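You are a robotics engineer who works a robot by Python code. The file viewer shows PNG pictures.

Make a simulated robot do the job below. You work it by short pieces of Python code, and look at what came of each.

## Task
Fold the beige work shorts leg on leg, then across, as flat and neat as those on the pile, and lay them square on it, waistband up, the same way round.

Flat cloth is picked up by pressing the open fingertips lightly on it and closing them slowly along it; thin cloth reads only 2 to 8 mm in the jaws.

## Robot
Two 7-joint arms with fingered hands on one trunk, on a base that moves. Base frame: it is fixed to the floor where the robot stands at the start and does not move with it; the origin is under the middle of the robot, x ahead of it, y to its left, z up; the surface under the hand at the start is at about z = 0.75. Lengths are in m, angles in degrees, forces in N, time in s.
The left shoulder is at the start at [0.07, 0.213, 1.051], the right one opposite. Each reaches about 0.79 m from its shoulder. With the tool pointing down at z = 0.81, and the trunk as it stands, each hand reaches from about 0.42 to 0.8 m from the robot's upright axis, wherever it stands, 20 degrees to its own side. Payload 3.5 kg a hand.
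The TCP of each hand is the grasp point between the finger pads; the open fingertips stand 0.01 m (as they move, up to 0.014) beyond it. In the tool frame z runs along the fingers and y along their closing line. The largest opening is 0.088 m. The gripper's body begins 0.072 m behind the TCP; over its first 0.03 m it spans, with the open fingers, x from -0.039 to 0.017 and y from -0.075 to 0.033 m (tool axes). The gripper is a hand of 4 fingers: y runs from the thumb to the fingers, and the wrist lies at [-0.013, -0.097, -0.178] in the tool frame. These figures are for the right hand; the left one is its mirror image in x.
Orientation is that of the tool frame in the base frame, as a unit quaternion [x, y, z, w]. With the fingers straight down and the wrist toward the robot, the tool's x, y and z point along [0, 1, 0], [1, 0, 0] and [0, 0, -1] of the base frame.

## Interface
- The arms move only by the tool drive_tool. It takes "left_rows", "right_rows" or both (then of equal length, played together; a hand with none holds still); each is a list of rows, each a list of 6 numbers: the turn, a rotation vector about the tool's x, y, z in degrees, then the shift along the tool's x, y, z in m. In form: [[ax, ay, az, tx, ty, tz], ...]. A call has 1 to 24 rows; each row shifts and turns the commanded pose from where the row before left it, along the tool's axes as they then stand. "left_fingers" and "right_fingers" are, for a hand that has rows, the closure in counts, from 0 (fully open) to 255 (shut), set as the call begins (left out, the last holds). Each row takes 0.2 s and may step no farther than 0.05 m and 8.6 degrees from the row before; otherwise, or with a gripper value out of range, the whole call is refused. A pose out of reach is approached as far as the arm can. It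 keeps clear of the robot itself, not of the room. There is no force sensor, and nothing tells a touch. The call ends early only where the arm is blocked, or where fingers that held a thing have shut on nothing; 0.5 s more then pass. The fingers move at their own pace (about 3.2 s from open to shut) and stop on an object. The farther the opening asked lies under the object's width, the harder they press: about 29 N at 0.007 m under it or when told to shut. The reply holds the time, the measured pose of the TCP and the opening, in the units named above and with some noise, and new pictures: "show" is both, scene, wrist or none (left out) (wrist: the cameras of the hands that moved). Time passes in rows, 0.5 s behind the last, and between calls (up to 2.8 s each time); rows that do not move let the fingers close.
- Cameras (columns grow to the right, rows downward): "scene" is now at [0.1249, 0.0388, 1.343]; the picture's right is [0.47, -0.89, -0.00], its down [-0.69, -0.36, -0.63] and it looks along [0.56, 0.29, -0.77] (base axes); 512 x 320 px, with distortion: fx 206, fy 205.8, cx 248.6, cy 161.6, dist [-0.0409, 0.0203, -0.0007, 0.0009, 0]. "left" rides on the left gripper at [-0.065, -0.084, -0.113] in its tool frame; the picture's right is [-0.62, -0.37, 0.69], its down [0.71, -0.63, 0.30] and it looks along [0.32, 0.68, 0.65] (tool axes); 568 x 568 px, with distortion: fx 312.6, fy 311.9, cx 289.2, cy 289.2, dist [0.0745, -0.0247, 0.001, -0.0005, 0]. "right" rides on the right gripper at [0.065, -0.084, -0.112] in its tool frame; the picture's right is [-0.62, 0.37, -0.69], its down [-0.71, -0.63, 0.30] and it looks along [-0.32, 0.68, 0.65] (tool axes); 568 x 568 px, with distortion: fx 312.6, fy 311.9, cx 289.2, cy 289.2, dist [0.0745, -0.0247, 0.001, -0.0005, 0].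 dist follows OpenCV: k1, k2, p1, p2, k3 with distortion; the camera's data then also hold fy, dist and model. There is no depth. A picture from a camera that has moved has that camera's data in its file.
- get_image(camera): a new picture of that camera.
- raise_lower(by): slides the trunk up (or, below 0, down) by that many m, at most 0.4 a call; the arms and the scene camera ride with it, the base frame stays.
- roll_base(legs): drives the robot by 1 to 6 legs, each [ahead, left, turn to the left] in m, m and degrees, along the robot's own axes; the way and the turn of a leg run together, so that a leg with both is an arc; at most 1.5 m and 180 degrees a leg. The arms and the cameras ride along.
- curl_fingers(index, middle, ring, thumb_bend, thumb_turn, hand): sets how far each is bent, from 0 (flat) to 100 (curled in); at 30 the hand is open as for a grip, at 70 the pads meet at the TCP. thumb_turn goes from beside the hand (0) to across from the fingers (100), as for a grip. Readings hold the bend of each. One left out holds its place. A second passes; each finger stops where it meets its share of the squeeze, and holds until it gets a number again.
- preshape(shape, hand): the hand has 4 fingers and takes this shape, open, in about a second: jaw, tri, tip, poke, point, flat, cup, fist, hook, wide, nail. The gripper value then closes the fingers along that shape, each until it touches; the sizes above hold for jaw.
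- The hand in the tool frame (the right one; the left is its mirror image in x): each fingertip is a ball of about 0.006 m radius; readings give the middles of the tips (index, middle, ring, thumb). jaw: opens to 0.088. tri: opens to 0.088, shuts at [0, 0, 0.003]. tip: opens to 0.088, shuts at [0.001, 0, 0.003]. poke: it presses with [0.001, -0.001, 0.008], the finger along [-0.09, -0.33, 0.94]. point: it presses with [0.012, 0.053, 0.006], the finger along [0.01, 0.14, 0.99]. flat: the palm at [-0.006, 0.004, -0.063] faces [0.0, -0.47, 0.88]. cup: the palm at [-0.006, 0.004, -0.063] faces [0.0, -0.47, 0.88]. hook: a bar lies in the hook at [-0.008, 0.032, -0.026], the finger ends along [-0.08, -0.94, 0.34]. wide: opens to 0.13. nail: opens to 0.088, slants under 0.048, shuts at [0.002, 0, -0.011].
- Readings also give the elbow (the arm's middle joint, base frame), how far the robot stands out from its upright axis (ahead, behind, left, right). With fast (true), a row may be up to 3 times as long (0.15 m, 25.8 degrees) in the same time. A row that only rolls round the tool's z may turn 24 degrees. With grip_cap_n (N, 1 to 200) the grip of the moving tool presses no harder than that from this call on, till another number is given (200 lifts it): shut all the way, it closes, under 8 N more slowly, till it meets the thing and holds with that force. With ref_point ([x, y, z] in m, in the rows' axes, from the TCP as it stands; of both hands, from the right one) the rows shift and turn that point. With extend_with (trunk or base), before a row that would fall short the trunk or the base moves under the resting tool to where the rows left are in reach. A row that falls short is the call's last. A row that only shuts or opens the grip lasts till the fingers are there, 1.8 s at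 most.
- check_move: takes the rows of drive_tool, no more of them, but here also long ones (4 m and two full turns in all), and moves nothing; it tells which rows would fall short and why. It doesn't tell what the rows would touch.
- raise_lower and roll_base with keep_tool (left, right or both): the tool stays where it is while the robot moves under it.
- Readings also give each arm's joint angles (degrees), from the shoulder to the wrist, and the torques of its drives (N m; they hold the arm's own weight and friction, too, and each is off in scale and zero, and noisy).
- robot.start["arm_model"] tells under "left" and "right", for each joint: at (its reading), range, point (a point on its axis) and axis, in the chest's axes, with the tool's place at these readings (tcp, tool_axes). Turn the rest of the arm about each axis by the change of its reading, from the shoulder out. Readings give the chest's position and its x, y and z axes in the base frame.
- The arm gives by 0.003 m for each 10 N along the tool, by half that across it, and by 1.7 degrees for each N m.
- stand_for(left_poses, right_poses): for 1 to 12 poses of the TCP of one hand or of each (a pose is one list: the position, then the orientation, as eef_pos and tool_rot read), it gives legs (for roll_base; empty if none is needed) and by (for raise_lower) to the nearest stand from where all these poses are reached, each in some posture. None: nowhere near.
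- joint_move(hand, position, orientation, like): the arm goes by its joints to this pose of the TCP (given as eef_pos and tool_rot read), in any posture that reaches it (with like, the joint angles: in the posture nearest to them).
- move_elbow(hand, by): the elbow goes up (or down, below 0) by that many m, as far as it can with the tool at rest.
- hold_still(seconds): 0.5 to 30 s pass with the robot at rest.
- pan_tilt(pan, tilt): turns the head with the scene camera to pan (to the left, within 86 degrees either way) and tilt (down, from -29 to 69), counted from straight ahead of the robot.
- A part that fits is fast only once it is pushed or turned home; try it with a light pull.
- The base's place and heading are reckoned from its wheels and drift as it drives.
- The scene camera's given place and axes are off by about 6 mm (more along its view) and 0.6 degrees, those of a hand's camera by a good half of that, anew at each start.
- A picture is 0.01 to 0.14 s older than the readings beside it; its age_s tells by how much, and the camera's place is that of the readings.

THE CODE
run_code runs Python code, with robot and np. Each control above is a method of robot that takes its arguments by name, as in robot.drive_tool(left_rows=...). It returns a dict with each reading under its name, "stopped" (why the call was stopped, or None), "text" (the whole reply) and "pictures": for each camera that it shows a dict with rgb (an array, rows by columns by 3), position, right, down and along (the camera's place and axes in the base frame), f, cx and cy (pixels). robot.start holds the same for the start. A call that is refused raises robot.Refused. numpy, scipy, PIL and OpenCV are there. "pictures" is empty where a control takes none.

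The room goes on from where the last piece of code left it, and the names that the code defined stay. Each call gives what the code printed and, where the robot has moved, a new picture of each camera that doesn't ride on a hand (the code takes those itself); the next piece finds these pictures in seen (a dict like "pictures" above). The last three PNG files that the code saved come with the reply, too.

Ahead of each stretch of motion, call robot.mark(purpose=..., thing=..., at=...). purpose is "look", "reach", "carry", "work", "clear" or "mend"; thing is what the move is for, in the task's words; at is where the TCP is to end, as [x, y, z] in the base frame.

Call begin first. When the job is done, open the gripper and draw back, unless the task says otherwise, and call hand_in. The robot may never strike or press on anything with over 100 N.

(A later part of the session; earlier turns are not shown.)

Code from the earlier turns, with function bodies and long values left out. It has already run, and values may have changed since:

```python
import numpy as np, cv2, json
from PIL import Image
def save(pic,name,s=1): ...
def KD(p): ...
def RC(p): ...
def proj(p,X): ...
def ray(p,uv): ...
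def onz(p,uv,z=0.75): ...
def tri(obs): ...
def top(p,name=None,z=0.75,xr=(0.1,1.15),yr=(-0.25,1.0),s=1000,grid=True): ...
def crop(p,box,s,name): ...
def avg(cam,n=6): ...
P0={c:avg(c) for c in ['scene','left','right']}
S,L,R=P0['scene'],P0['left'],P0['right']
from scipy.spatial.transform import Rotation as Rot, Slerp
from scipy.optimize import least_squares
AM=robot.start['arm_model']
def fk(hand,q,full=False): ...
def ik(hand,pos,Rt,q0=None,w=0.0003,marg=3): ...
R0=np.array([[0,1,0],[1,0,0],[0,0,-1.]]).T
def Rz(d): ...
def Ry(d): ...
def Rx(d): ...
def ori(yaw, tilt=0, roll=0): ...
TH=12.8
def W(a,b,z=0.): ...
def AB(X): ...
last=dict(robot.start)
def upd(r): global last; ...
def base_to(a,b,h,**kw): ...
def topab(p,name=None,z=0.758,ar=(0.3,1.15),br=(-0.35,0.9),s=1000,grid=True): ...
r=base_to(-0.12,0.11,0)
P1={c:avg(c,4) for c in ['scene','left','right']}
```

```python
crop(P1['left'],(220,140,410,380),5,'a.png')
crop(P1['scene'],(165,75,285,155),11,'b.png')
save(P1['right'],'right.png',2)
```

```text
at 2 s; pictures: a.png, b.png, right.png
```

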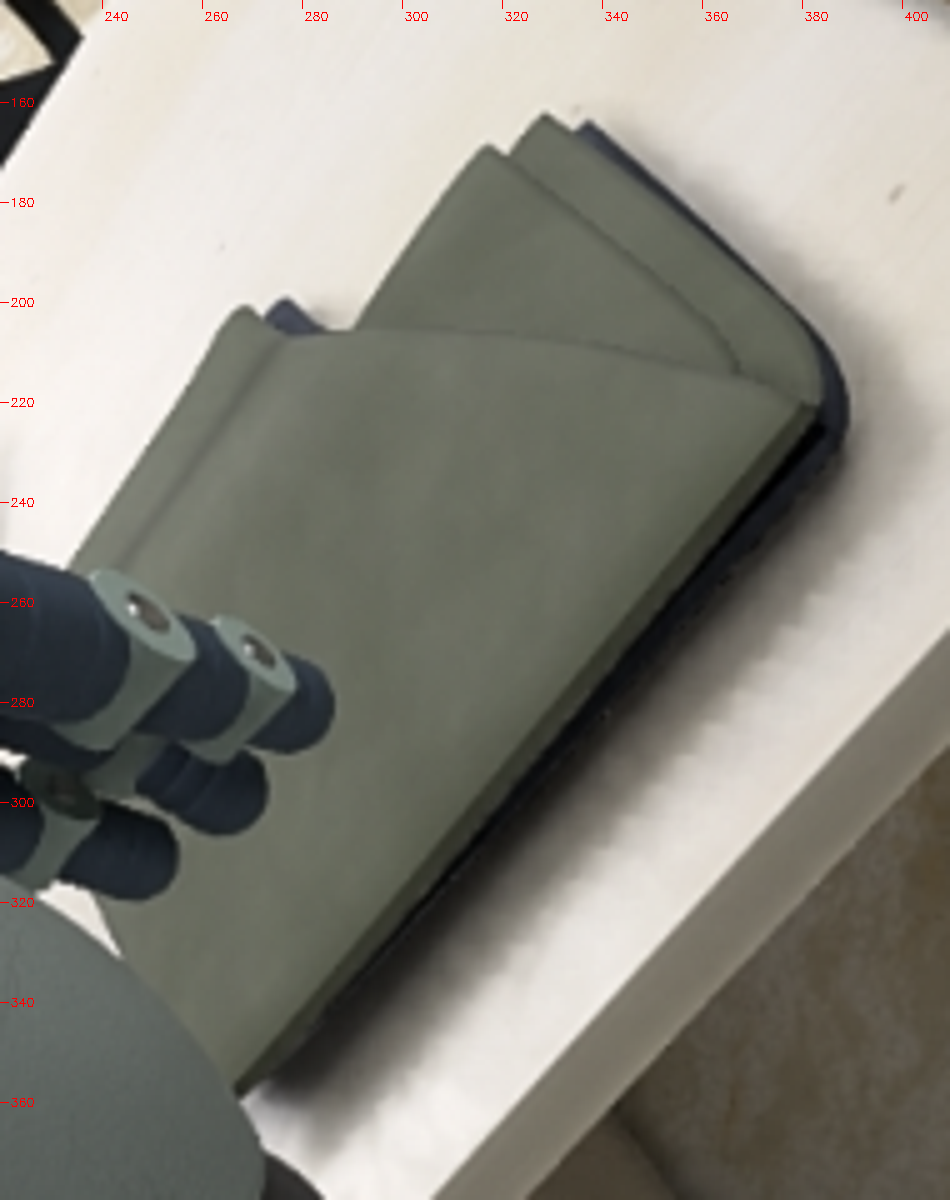

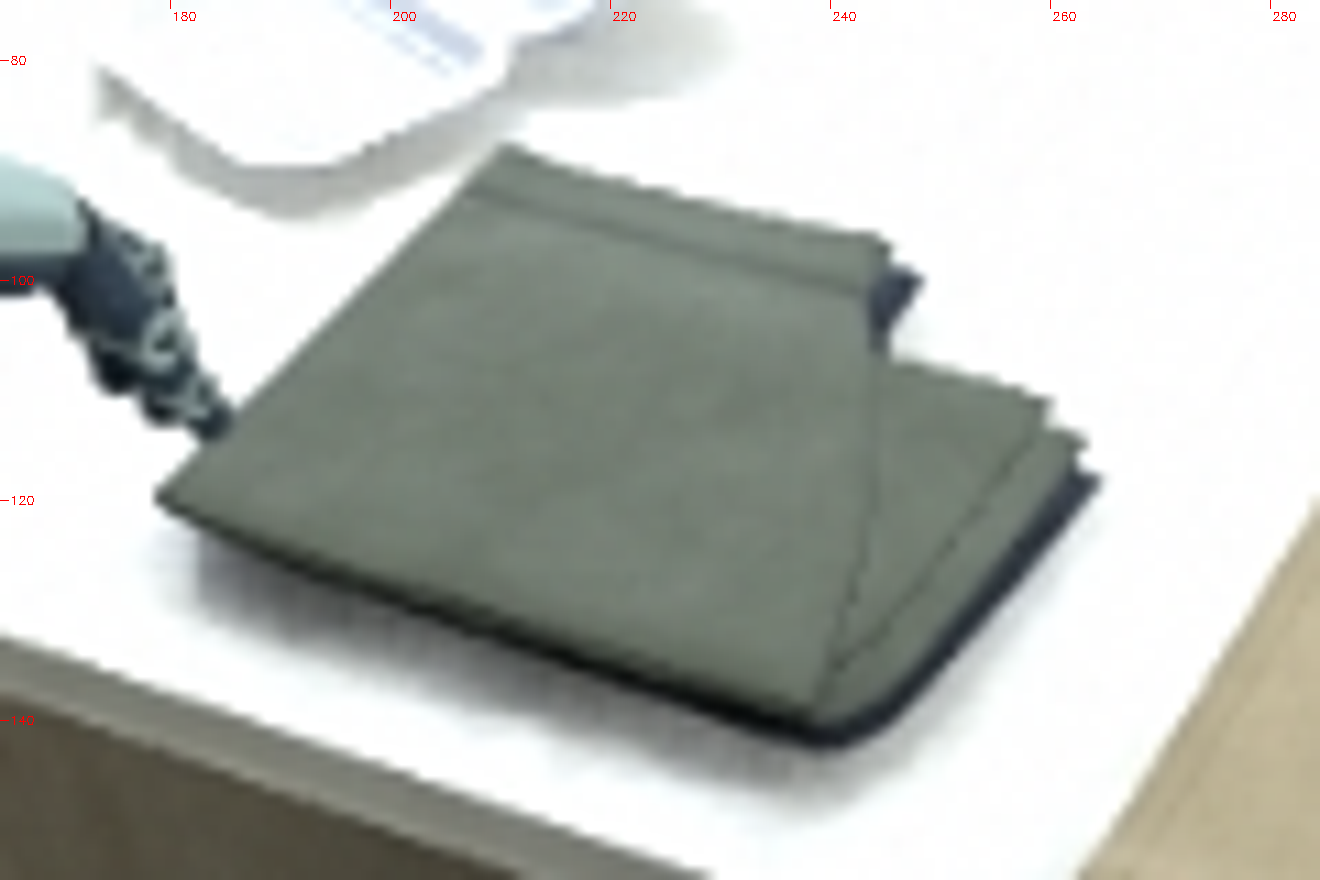

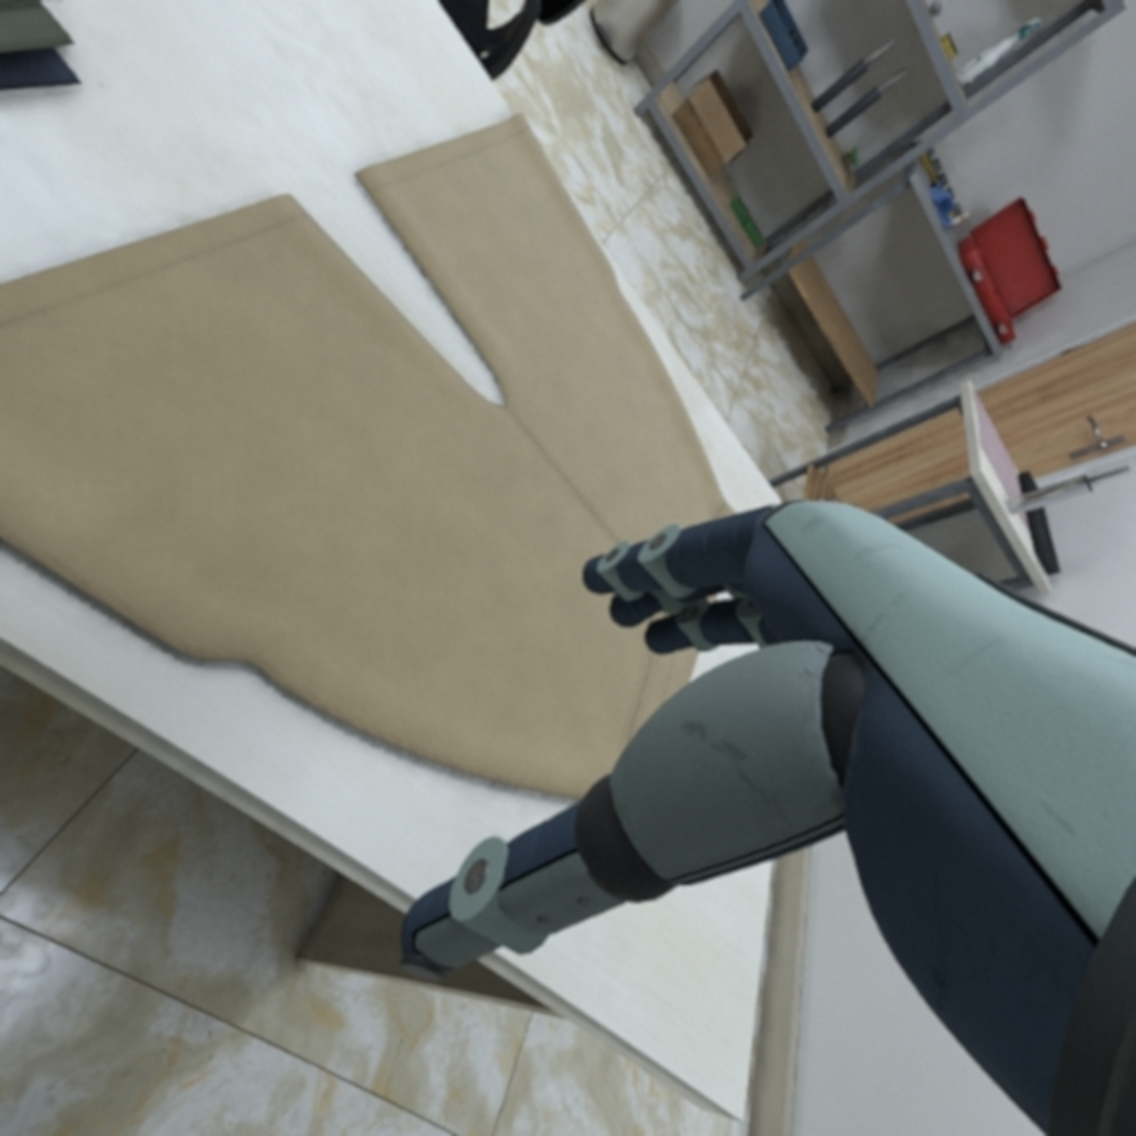

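```python
OBS={
('scene',0):dict(nho=(179.5,175.1),nhi=(209.9,124.1),fhi=(216.5,112.7),fho=(234.3,81.1),cr=(255.9,126.5),sw=(312.5,136.1),nw=(326.7,178.1),tc=(387.5,222.1),nav=(184.9,131.9),gl=(182.3,128.3),gu=(178.3,124.9),navw=(167.7,113.9)),
('left',0):dict(nho=(461.2,431.8),nhi=(301.8,291.8),fho=(224.5,225.8),cr=(352.5,183.8),sw=(441.2,37.8),fw=(369.8,13.2),nav=(297.8,359.3),gl=(287.5,361.8),gu=(275.3,367.3),gwl=(169.8,488.3),gfr=(363.8,494),spot=(373.5,409.8)),
('left',1):dict(nav=(337.1,163.7),gl=(328.5,162.1),gu=(316.9,168.3),navw=(276.7,198.9),gwr=(268.1,200.5),gfr=(380.7,219.9),spot=(398.9,178.1),nho=(469.2,165.2),nhi=(349.8,109.8),fhi=(331.2,101.2),fho=(278.5,75.2)),
('scene',1):dict(gwl=(210.4,87.5),gwr=(245.4,96.0),navw=(248.5,99.7),gu=(260.3,110.9),gl=(263.4,114.3),nav=(264.9,118.1),gfr=(238.6,138.8),nho=(262,156.5),nhi=(288.5,115),fhi=(294.5,105.5),fho=(311.5,78),nw=(408,182),tc=(477,238)),
('right',0):dict(sw=(181.2,208.5),nw=(151.2,371.2),fw=(261.2,158.5),tc=(248.5,537.2)),
('right',1):dict(nhi=(144.8,96.8),fhi=(177.8,86.3),fho=(260.3,56.3),cr=(251.3,202.8),nav=(40.3,41.8),gl=(36.8,21.8),tc=(372.3,560.8)),
}
def corr(p,e):
    q=dict(p); R=RC(p)
    q['position']=np.array(p['position'])+e[:3]@R
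    R2=Rot.from_rotvec(np.radians(e[3:6])).as_matrix()@R
    q['right'],q['down'],q['along']=R2
    return q
def bshift(p,e,c):
    q=dict(p); Rr=Rz(e[2])
    q['position']=Rr@(np.array(p['position'])-c)+c+np.array([e[0],e[1],0])
    for k in ['right','down','along']: q[k]=Rr@np.array(p[k])
    return q
def tips(rd,h):
    return np.array(rd[h+'_eef_pos'])+Rot.from_quat(rd[h+'_tool_rot']).apply(np.array(rd[h+'_fingertips']))
names=sorted({k for o in OBS.values() for k in o}); PS=[P0,P1]
X0=np.array([tri([(PS[s][c],o[n]) for (c,s),o in OBS.items() if n in o])[0] for n in names])
cams=['scene','left','right']
tl,tr=tips(robot.start,'left'),tips(robot.start,'right')
def res(x):
    E={c:x[6*i:6*i+6] for i,c in enumerate(cams)}; eb=x[18:21]; X=x[21:].reshape(-1,3)
    out=[]
    for (c,s),o in OBS.items():
        p=corr(PS[s][c],E[c])
        if s==0: p=bshift(p,eb,np.zeros(3))
        uv=proj(p,X[[names.index(n) for n in o]])
        out+=list(((uv-np.array(list(o.values())))/(0.7 if c=='scene' else 1.2)).ravel())
    p=corr(P0['scene'],E['scene'])
    out+=list(((proj(p,[tl[0],tl[3],tr[3]])-np.array([(183.9,112.1),(154.9,135.1),(341.3,152.1)]))/1.5).ravel())
    out+=list(E['scene']/np.array([.004,.004,.007,.5,.5,.5]))
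    for c in ['left','right']: out+=list(E[c]/np.array([.003,.003,.004,.4,.4,.4]))
    out+=list(eb/np.array([.005,.005,.4]))
    out+=[(X[names.index(n),2]-0.75)/0.006 for n in ['tc','spot']]
    out+=[(X[names.index('tc'),2]-X[names.index('spot'),2])/0.001]
    return np.array(out)
sol=least_squares(res,np.r_[np.zeros(21),X0.ravel()],loss='soft_l1',x_scale='jac')
CE={c:sol.x[6*i:6*i+6] for i,c in enumerate(cams)}
np.set_printoptions(precision=4,suppress=True,linewidth=150)
print(CE,sol.x[18:21],np.sqrt(np.mean(res(sol.x)**2)))
PT={n:AB(x) for n,x in zip(names,sol.x[21:].reshape(-1,3))}
for n in names: print(n,PT[n])
```

```text
{'scene': array([-0.0017,  0.003 ,  0.0265,  0.4907,  0.0391,  0.1957]), 'left': array([ 0.    ,  0.0005, -0.0028, -0.1274, -0.0091, -0.046 ]), 'right': array([ 0.0032, -0.0027,  0.0005, -0.0515, -0.1988, -0.029 ])} [-0.0018  0.0003  0.0237] 0.5327369404359873
cr [0.7719 0.1546 0.7514]
fhi [0.8058 0.3408 0.7545]
fho [1.0698 0.3408 0.7621]
fw [ 0.9567 -0.1279  0.77  ]
gfr [0.4838 0.4478 0.776 ]
gl [0.6671 0.4291 0.7678]
gu [0.6757 0.4483 0.7736]
gwl [0.7292 0.7414 0.7735]
gwr [0.7315 0.5502 0.7807]
nav [0.6667 0.4214 0.7517]
navw [0.7398 0.5391 0.7616]
nhi [0.7328 0.3404 0.7553]
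nho [0.4583 0.3412 0.7555]
nw [ 0.574  -0.1323  0.7665]
spot [0.5353 0.39   0.7495]
sw [ 0.7735 -0.0726  0.7535]
tc [ 0.4737 -0.3147  0.7495]
at 2 s; pictures: none, as the robot has not moved
```

```python
def meas(h,rd=None):
    rd=rd or last
    return AB(rd[h+'_eef_pos']), Rz(-TH)@Rot.from_quat(rd[h+'_tool_rot']).as_matrix()
CMD={h:meas(h) for h in ['left','right']}
def sync(hs=('left','right')):
    for h in hs: CMD[h]=meas(h)
def rows_of(start,poses):
    p,R=start; rows=[]
    for p2,R2 in poses:
        rows.append([float(v) for v in np.r_[np.degrees(Rot.from_matrix(R.T@R2).as_rotvec()),R.T@(np.array(p2)-p)]]); p,R=np.array(p2),R2
    return rows
from scipy.interpolate import PchipInterpolator, CubicSpline
def path(start,wps,n,ease=True):
    ps=np.array([start[0]]+[np.array(w[0],float) for w in wps]); Rs=Rot.from_matrix(np.array([start[1]]+[w[1] for w in wps]))
    d=np.linalg.norm(np.diff(ps,axis=0),axis=1)+0.15*(Rs[:-1].inv()*Rs[1:]).magnitude()+1e-6
    s=np.r_[0,np.cumsum(d)]/d.sum(); s[-1]=1
    t=np.arange(1,n+1)/n
    if ease: t=np.clip(t-0.6*np.sin(2*np.pi*t)/(2*np.pi),0,1)
    f=PchipInterpolator(s,ps); sl=Slerp(s,Rs)
    return [(f(x),sl(x).as_matrix()) for x in t]
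def drive(L=None,R=None,lf=None,rf=None,check=False,**kw):
    a={}
    if L is not None: a['left_rows']=rows_of(CMD['left'],L)
    if R is not None: a['right_rows']=rows_of(CMD['right'],R)
    if check:
        r=robot.check_move(**a); print(r['text']); return r
    if lf is not None: a['left_fingers']=int(lf)
    if rf is not None: a['right_fingers']=int(rf)
    r=upd(robot.drive_tool(**a,**kw))
    if L is not None: CMD['left']=(np.array(L[-1][0]),L[-1][1])
    if R is not None: CMD['right']=(np.array(R[-1][0]),R[-1][1])
    if r['stopped']: print('STOPPED',r['stopped'])
    return r
def stat(hs=('left','right')):
    for h in hs:
        p,R=meas(h)
        print(h,'pos',p,'err mm',((p-CMD[h][0])*1000).round(1),'rot err',np.degrees(Rot.from_matrix(R@CMD[h][1].T).as_rotvec()).round(1),'gap',last[h+'_finger_gap'],'bend',last[h+'_bend'])
        print('   q',last[h+'_joint angles'],'tq',last[h+'_joint torques'],'tipz',tips(last,h)[:,2].round(4))
def cam(c,n=3): return corr(avg(c,n),CE[c])
def mark(pur,at,thing='beige work shorts'): robot.mark(purpose=pur,thing=thing,at=[float(v) for v in W(*at)])
Lp=path(CMD['left'],[((0.482,0.305,0.80),ori(0))],14)
Rp=path(CMD['right'],[((0.592,-0.098,0.805),ori(0))],14)
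r=drive(Lp,Rp,check=True)
```

```text
every row is in reach
left fingertips at the last pose, as now bent (base frame): [[0.451, 0.409, 0.798], [0.449, 0.423, 0.797], [0.446, 0.436, 0.8], [0.354, 0.392, 0.799]]
right fingertips at the last pose, as now bent (base frame): [[0.646, 0.05, 0.802], [0.65, 0.036, 0.801], [0.653, 0.023, 0.804], [0.55, 0.023, 0.803]]
at 2 s; pictures: scene
```

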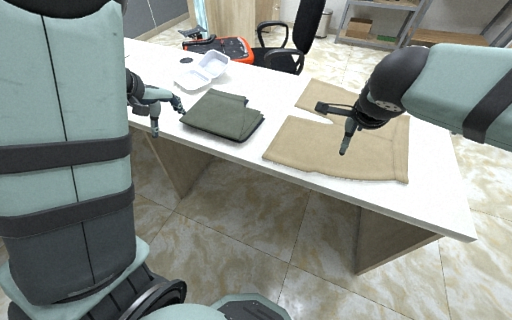

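```python
mark('reach',(0.482,0.305,0.757))
r=drive(Lp,Rp,lf=112,rf=112)
stat(); print(last['left_fingertips'],last['right_fingertips'],last['chest position'])
P2={c:cam(c) for c in cams}
save(P2['left'],'left.png',1.5);save(P2['right'],'right.png',1.5)
a=topab(P2['left'],None,0.755,(0.38,0.68),(0.15,0.45),2000); b=topab(P2['right'],None,0.76,(0.45,0.75),(-0.22,0.08),2000)
Image.fromarray(np.hstack([a,b[:a.shape[0]]])).save('t.png')
```

```text
left pos [0.4821 0.3043 0.7997] err mm [ 0.1 -0.7 -0.3] rot err [0.1 0.1 0. ] gap 0.0506 bend [47.0, 47.0, 48.0, 47.0, 99.0]
   q [127.5, -11.1, -11.4, 95.9, -11.2, 5.4, 10.2] tq [15.63, 1.71, -1.6, -3.64, 0.12, 0.45, 0.01] tipz [0.7957 0.7967 0.7998 0.7972]
right pos [ 0.5918 -0.0992  0.8041] err mm [-0.2 -1.2 -0.9] rot err [ 0.3  0.1 -0.1] gap 0.0502 bend [47.0, 48.0, 48.0, 47.0, 99.0]
   q [105.0, 14.3, 38.3, 51.5, 30.5, -12.0, -35.5] tq [16.44, 0.2, 3.49, -3.63, -0.55, 0.41, 0.06] tipz [0.7997 0.8005 0.8044 0.8013]
[[-0.005, 0.0308, 0.004], [0.0091, 0.0304, 0.003], [0.0232, 0.0312, -0.0001], [0.0002, -0.0314, 0.0025]] [[0.0064, 0.0311, 0.0044], [-0.0088, 0.0302, 0.0035], [-0.023, 0.0314, -0.0005], [0.0003, -0.0316, 0.0029]] [-0.139, 0.086, 1.0514]
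at 6 s; pictures: scene, left.png, right.png, t.png
```

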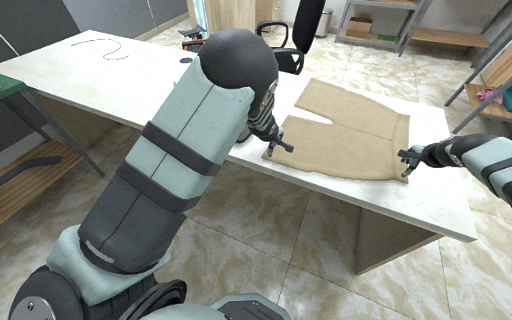

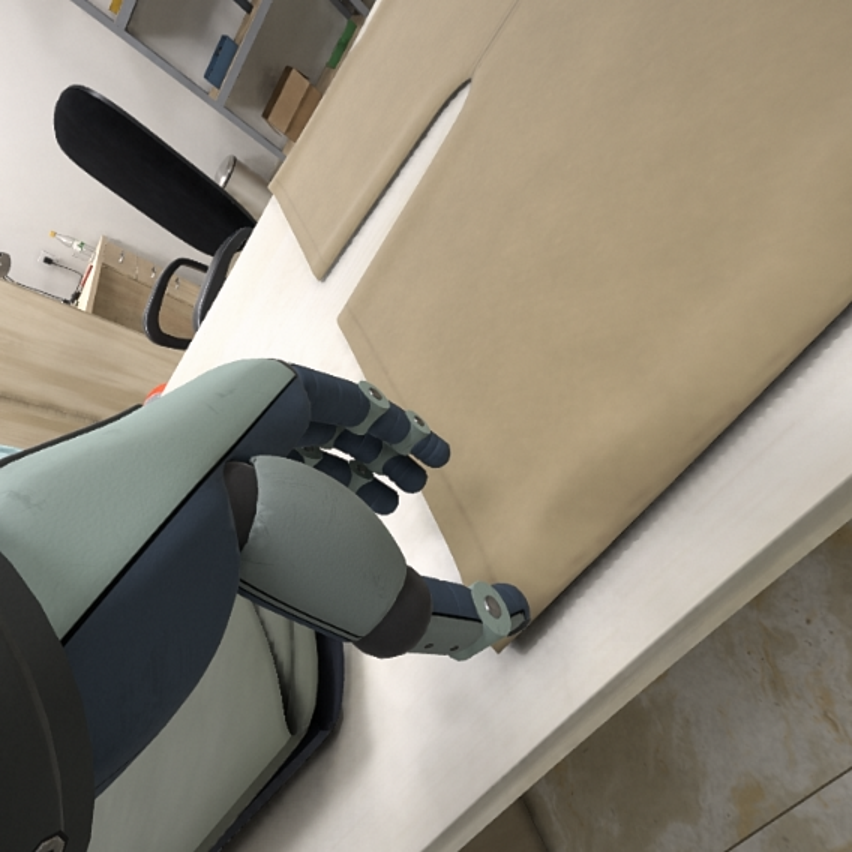

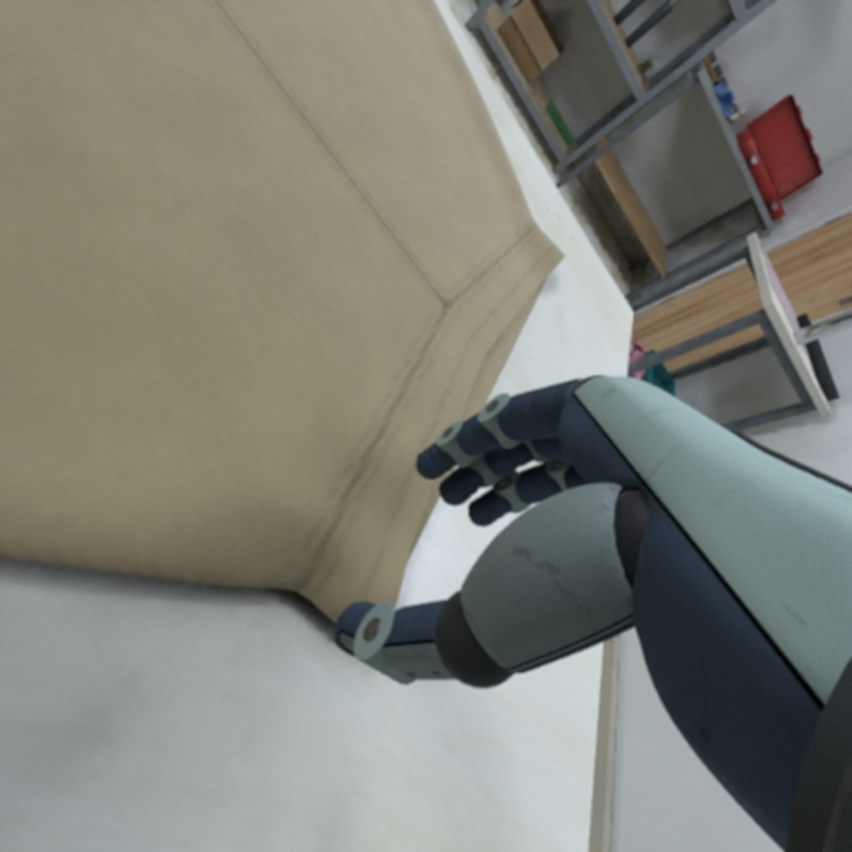

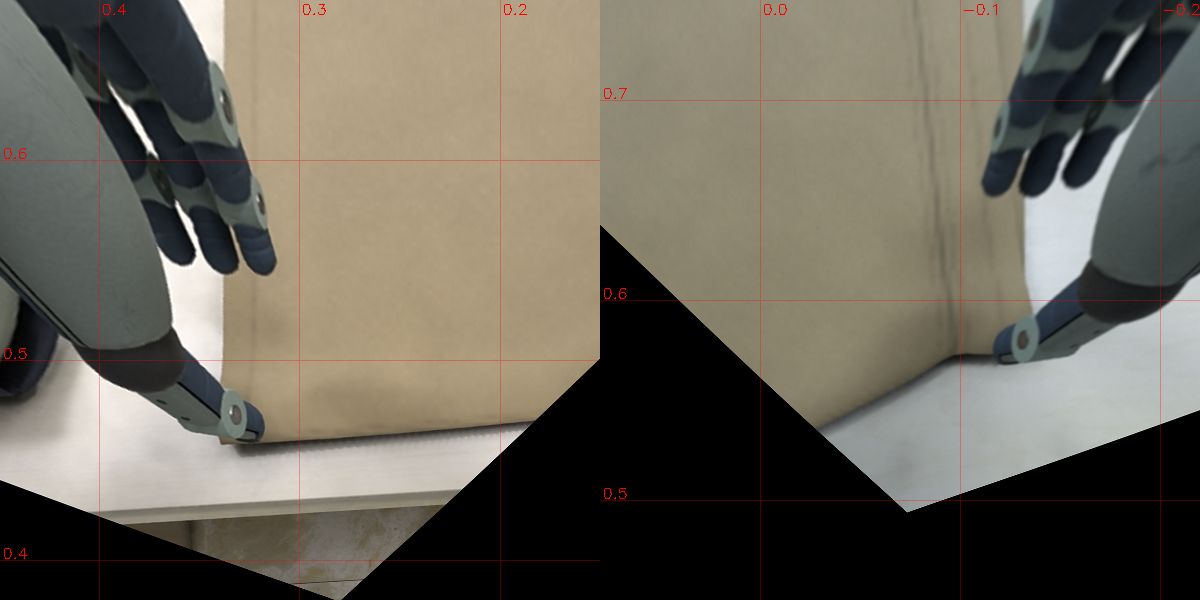

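```python
Lp=path(CMD['left'],[((0.481,0.304,0.760),ori(0))],5)
Rp=path(CMD['right'],[((0.588,-0.098,0.761),ori(0))],5)
r=drive(Lp,Rp)
stat(); print(last['left_fingertips'],last['right_fingertips'],last['chest position'])
def hands(s=2,box=(200,230,450,480),name='h.png'):
    global HP
    HP={c:cam(c,2) for c in ['left','right']}
    a=Image.fromarray(HP['left']['rgb']).crop(box); b=Image.fromarray(HP['right']['rgb']).crop((568-box[2]+10,box[1],568-box[0]+10,box[3]))
    im=Image.fromarray(np.hstack([np.array(a),np.array(b)])); im.resize((int(im.width*s),int(im.height*s)),Image.BICUBIC).save(name)
hands(3)
```

```text
left pos [0.4813 0.3031 0.7594] err mm [ 0.3 -0.9 -0.6] rot err [0.1 0.1 0.1] gap 0.0506 bend [47.0, 47.0, 48.0, 47.0, 99.0]
   q [121.4, -10.8, -10.9, 93.7, -9.6, 9.3, 10.6] tq [15.31, 1.01, -1.35, -3.45, 0.34, 0.45, 0.05] tipz [0.7554 0.7564 0.7595 0.7569]
right pos [ 0.5878 -0.0994  0.7601] err mm [-0.2 -1.4 -0.9] rot err [ 0.3  0.1 -0.1] gap 0.0502 bend [47.0, 48.0, 48.0, 47.0, 99.0]
   q [100.1, 14.2, 37.6, 50.6, 27.1, -8.9, -34.9] tq [16.74, 0.21, 2.94, -2.96, -0.6, 0.41, 0.09] tipz [0.7557 0.7565 0.7604 0.7573]
[[-0.005, 0.0308, 0.004], [0.0091, 0.0304, 0.003], [0.0232, 0.0312, -0.0001], [0.0002, -0.0314, 0.0025]] [[0.0064, 0.0311, 0.0044], [-0.0088, 0.0302, 0.0035], [-0.023, 0.0314, -0.0005], [0.0003, -0.0316, 0.0029]] [-0.1388, 0.0861, 1.0514]
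at 7 s; pictures: scene, h.png
```

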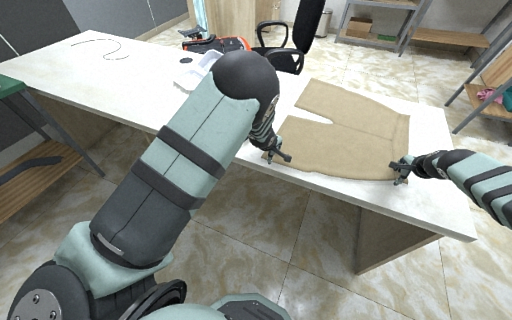

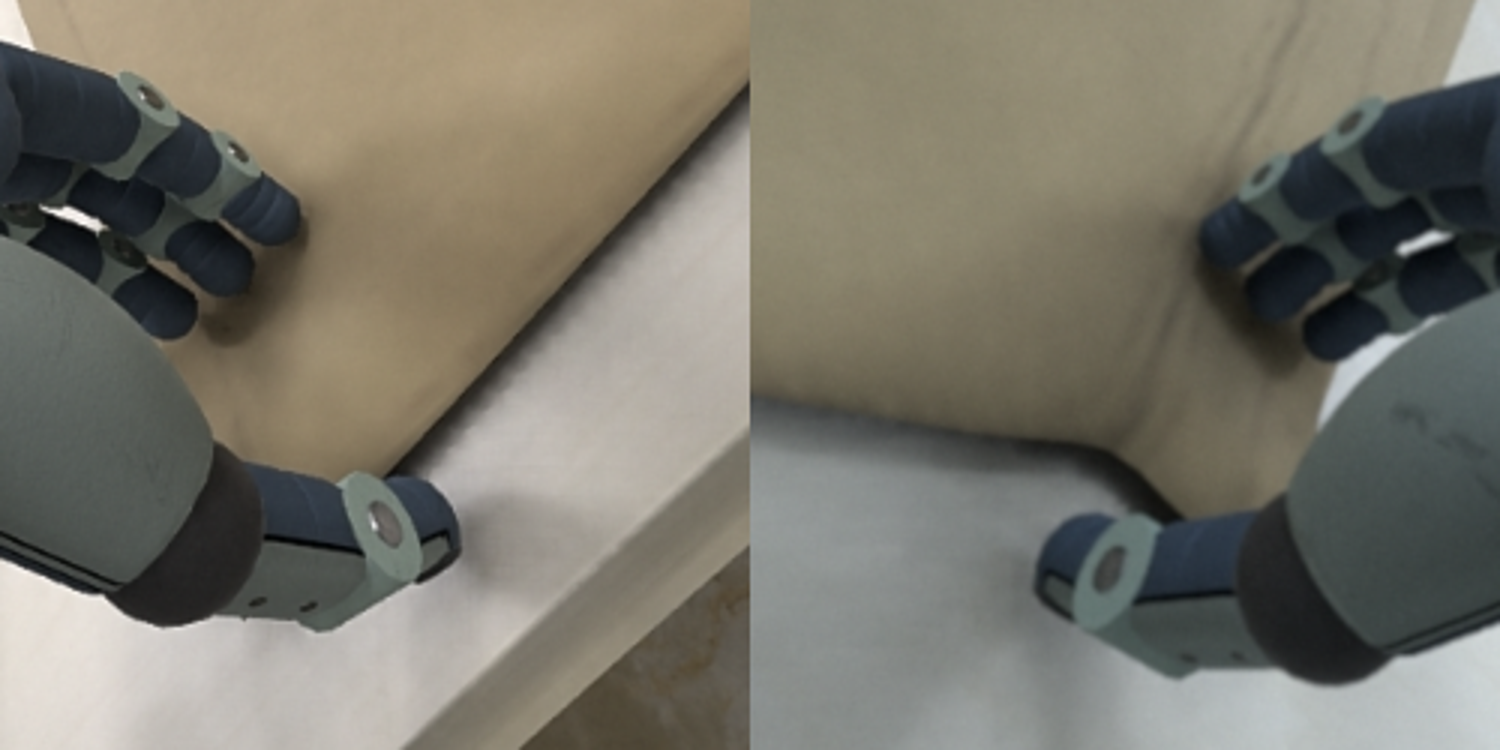

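```python
def shift(h,d,n=1,R=None): 
    return path(CMD[h],[(CMD[h][0]+np.array(d),CMD[h][1] if R is None else R)],n,ease=n>2)
r=drive(shift('left',(0,0,-0.004)),shift('right',(0.002,0,-0.004)))
stat(); hands(3)
```

```text
left pos [0.4812 0.3029 0.7583] err mm [ 0.2 -1.1  2.3] rot err [ 0.1 -0.3  0. ] gap 0.0502 bend [47.0, 48.0, 48.0, 47.0, 99.0]
   q [121.0, -10.8, -10.9, 93.5, -9.4, 9.8, 10.6] tq [13.21, 1.53, -1.32, -2.59, 0.24, 0.07, -0.01] tipz [0.7544 0.7554 0.7586 0.7557]
right pos [ 0.5902 -0.0992  0.7586] err mm [ 0.2 -1.2  1.6] rot err [ 0.2 -0.1 -0.1] gap 0.0493 bend [48.0, 49.0, 48.0, 47.0, 99.0]
   q [99.1, 13.5, 37.5, 48.7, 26.7, -9.5, -35.0] tq [14.77, -0.59, 2.84, -3.46, -0.43, 0.32, 0.09] tipz [0.7547 0.7551 0.7591 0.7556]
at 8 s; pictures: scene, h.png
```

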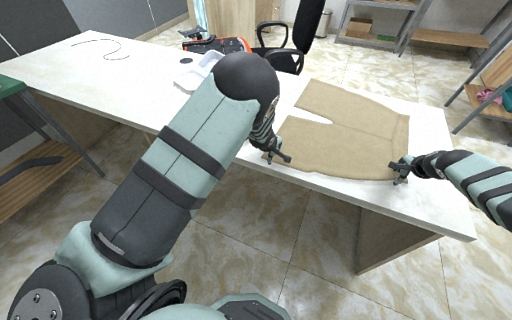

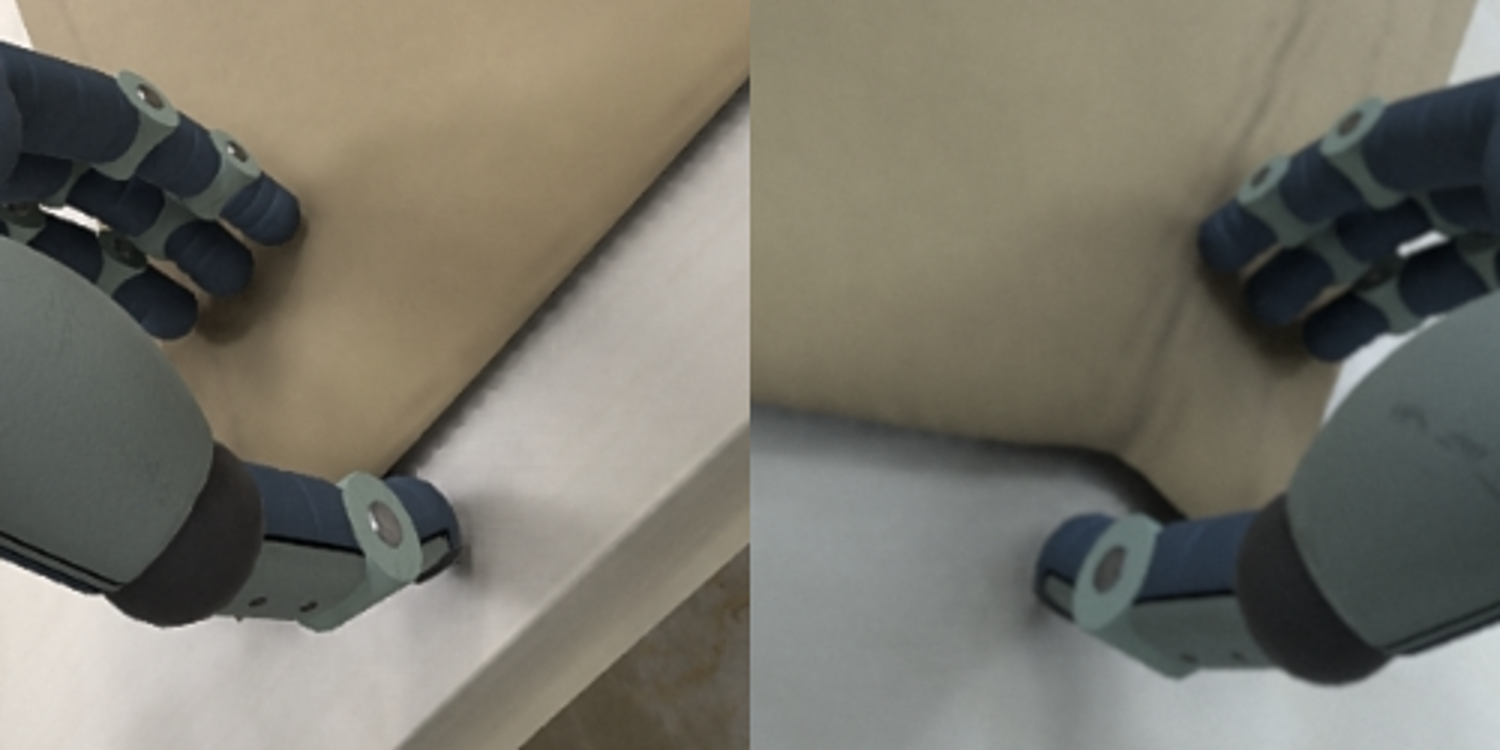

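```python
mark('work',(0.481,0.304,0.757))
r=drive(shift('left',(0,0,0),2),shift('right',(0,0,0),2),lf=255,rf=255)
print(r['t']); stat(); print(last['left_fingertips'],last['right_fingertips']); hands(3)
```

```text
11.0
left pos [0.4814 0.3034 0.7591] err mm [ 0.4 -0.6  3.1] rot err [ 0.1 -0.2  0.1] gap 0.0022 bend [70.0, 71.0, 71.0, 70.0, 100.0]
   q [121.0, -10.8, -10.9, 93.4, -9.4, 9.5, 10.7] tq [12.35, 1.33, -1.24, -2.18, 0.23, -0.02, -0.01] tipz [0.7571 0.7547 0.7581 0.7576]
right pos [ 0.591  -0.0982  0.7604] err mm [ 1.  -0.2  3.4] rot err [ 0.3 -0.2 -0.1] gap 0.0 bend [70.0, 71.0, 72.0, 69.0, 100.0]
   q [99.2, 13.3, 37.5, 48.3, 26.8, -9.8, -35.0] tq [13.12, 0.7, 1.67, -2.08, 0.04, -0.08, 0.01] tipz [0.7578 0.7565 0.7594 0.7567]
[[-0.004, 0.0085, 0.002], [0.0093, 0.0031, 0.0044], [0.0233, 0.0018, 0.0011], [-0.0008, -0.0036, 0.0015]] [[0.0053, 0.002, 0.0026], [-0.0091, 0.0028, 0.0039], [-0.0248, -0.0019, 0.0009], [-0.0003, -0.0101, 0.0037]]
at 11 s; pictures: scene, h.png
```

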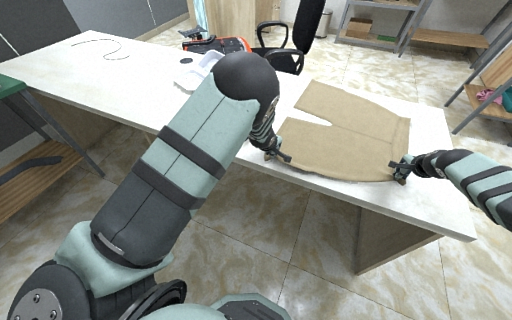

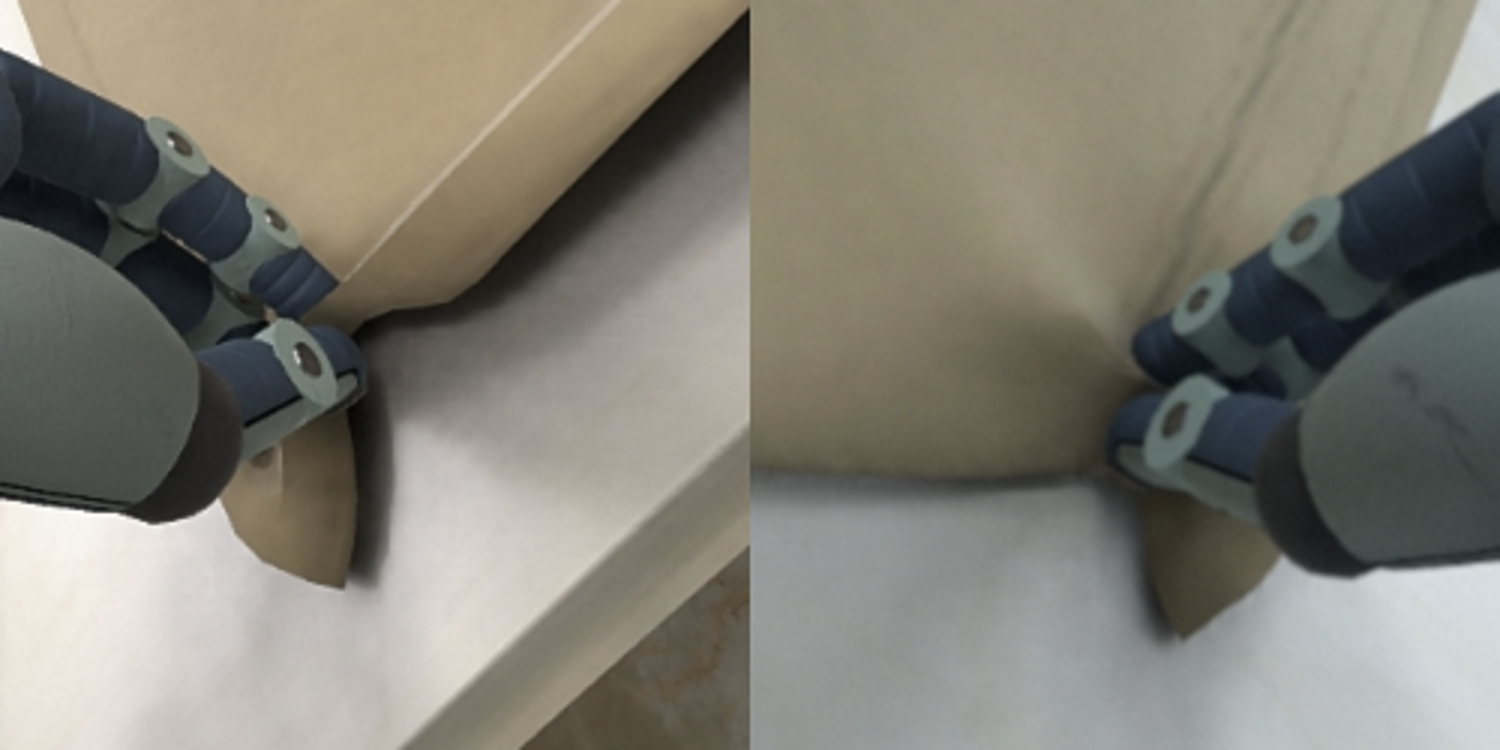

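```python
mark('work',(0.43,0.304,0.81))
Lp=path(CMD['left'],[((0.475,0.304,0.775),ori(0)),((0.43,0.304,0.81),ori(0))],6)
Rp=path(CMD['right'],[((0.585,-0.098,0.773),ori(0)),((0.54,-0.098,0.80),ori(0))],6)
r=drive(Lp,Rp)
stat(); hands(1.4,(0,0,568,568))
S3=cam('scene'); topab(S3,'t.png',0.755)
```

```text
left pos [0.4302 0.3021 0.8098] err mm [ 0.2 -1.9 -0.2] rot err [ 0.2 -0.  -0.1] gap 0.002 bend [69.0, 71.0, 71.0, 70.0, 100.0]
   q [135.4, -10.0, -7.3, 110.3, -8.6, 12.0, 7.3] tq [13.45, 1.0, -1.55, -3.39, 0.39, 0.25, 0.01] tipz [0.8077 0.8054 0.8092 0.8092]
right pos [ 0.5397 -0.0995  0.7992] err mm [-0.3 -1.5 -0.8] rot err [ 0.3  0.1 -0.2] gap 0.0 bend [69.0, 70.0, 72.0, 69.0, 100.0]
   q [112.0, 23.1, 40.0, 74.4, 32.4, 0.7, -32.5] tq [15.35, -0.07, 4.16, -3.49, -0.29, 0.49, 0.0] tipz [0.7952 0.7949 0.7986 0.7953]
at 13 s; pictures: scene, h.png, t.png
```

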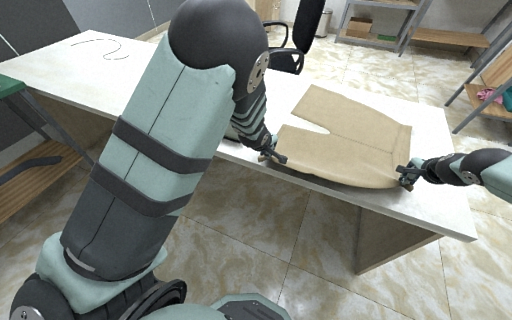

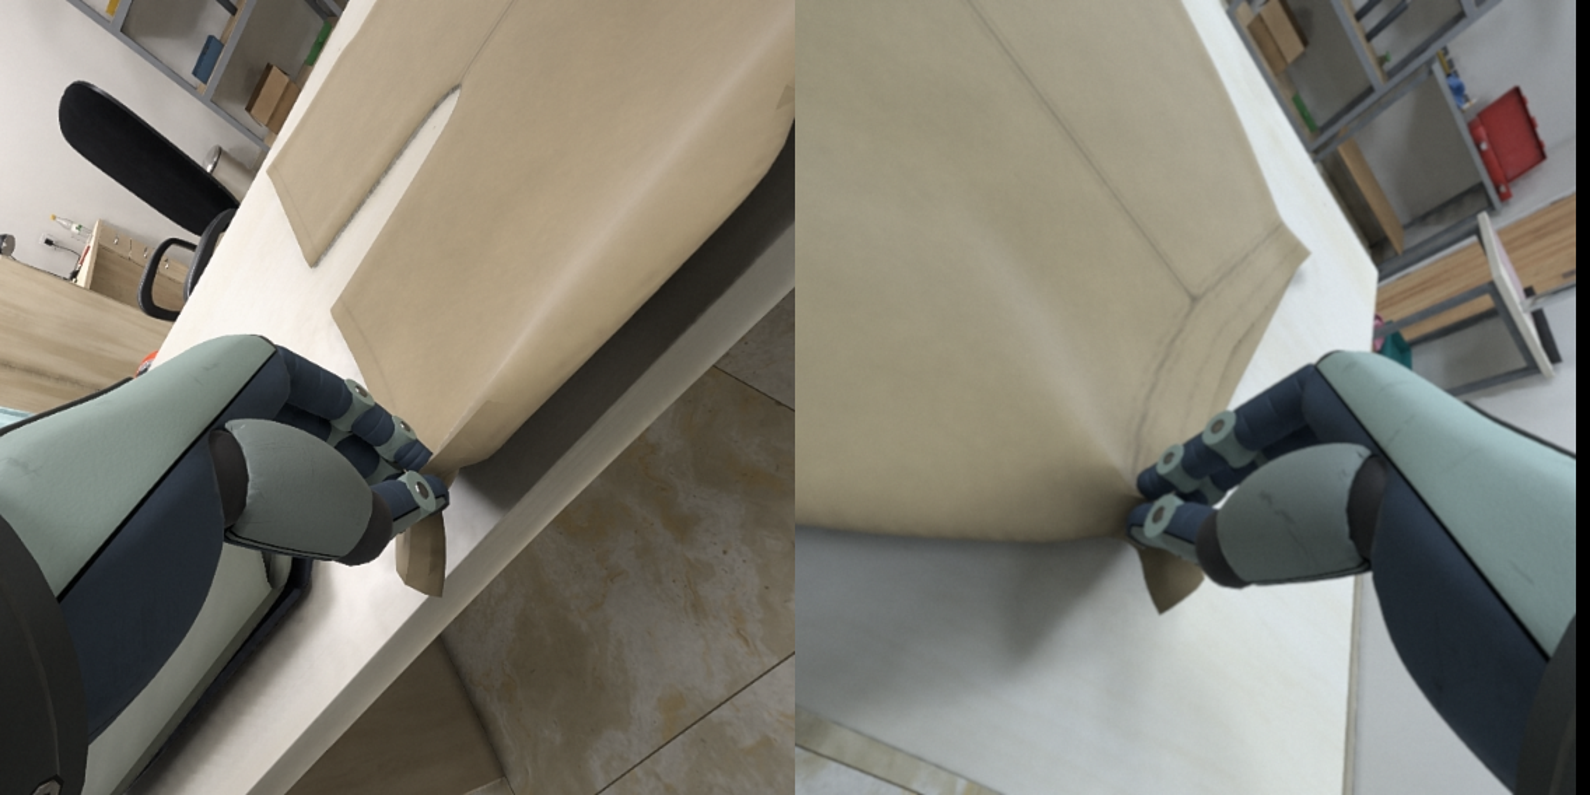

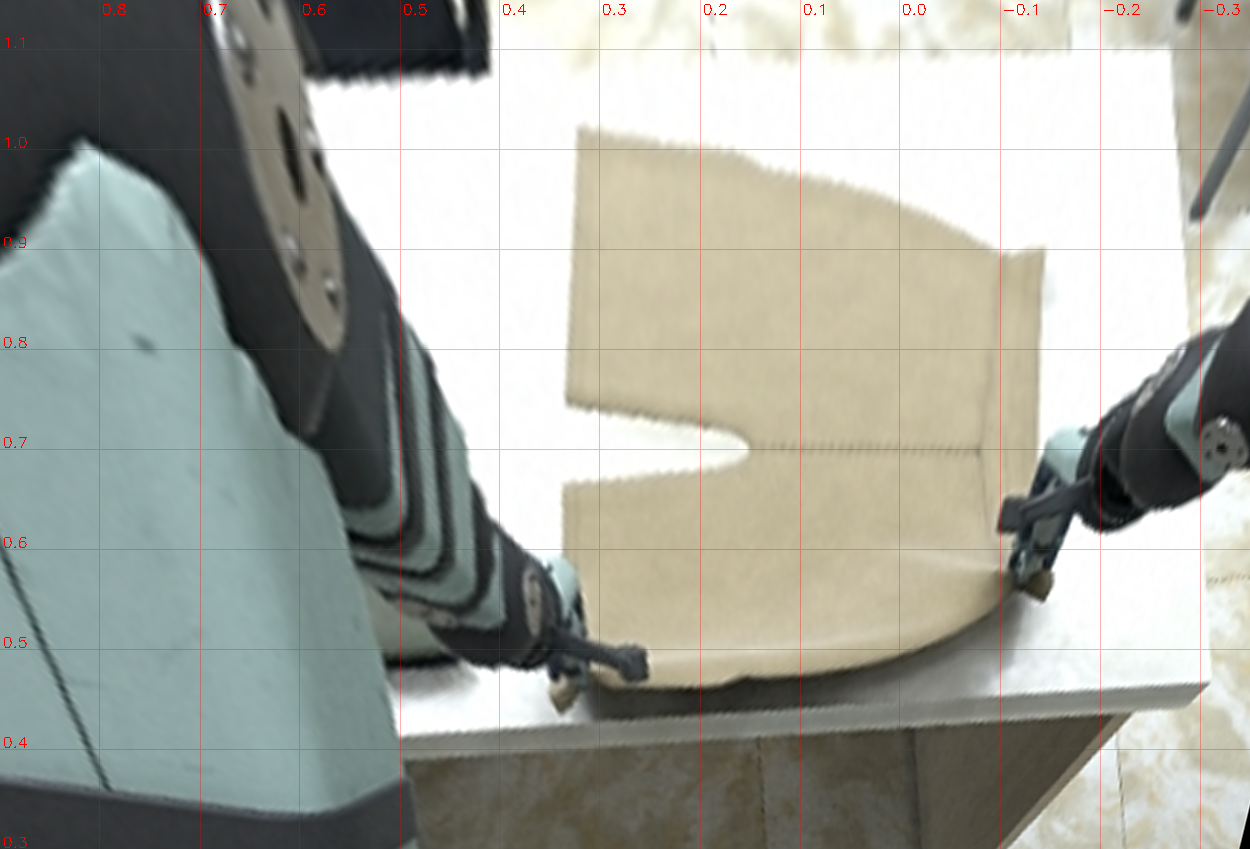

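```python
mark('work',(0.285,0.304,0.88))
Lp=path(CMD['left'],[((0.285,0.304,0.88),ori(0,-15))],9)
Rp=path(CMD['right'],[((0.39,-0.098,0.84),ori(0,-10))],9)
r=drive(Lp,Rp,check=True)
if 'every row is in reach' in r['text']:
    r=drive(Lp,Rp)
    stat(); hands(1.4,(0,0,568,568))
    S3=cam('scene'); topab(S3,'t.png',0.755)
```

```text
every row is in reach
left fingertips at the last pose, as now bent (base frame): [[0.22, 0.357, 0.876], [0.211, 0.367, 0.875], [0.207, 0.381, 0.879], [0.208, 0.357, 0.88]]
right fingertips at the last pose, as now bent (base frame): [[0.403, -0.004, 0.835], [0.406, -0.019, 0.835], [0.407, -0.034, 0.84], [0.392, -0.012, 0.838]]
left pos [0.2851 0.3025 0.8801] err mm [ 0.1 -1.5  0.1] rot err [ 0.1  0.1 -0. ] gap 0.002 bend [69.0, 71.0, 71.0, 70.0, 100.0]
   q [161.8, -8.1, -3.6, 133.5, -8.4, -6.2, 3.7] tq [8.41, 1.84, -1.16, -3.48, 0.26, 0.17, 0.01] tipz [0.8758 0.8751 0.8792 0.8804]
right pos [ 0.3894 -0.0993  0.8392] err mm [-0.6 -1.3 -0.8] rot err [ 0.3 -0.1 -0.3] gap 0.0 bend [70.0, 71.0, 72.0, 69.0, 100.0]
   q [130.9, 35.2, 39.5, 110.5, 46.2, 2.7, -21.1] tq [12.5, -1.99, 4.94, -2.74, -0.03, 0.34, 0.01] tipz [0.8355 0.8345 0.8388 0.8371]
at 16 s; pictures: scene, h.png, t.png
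```

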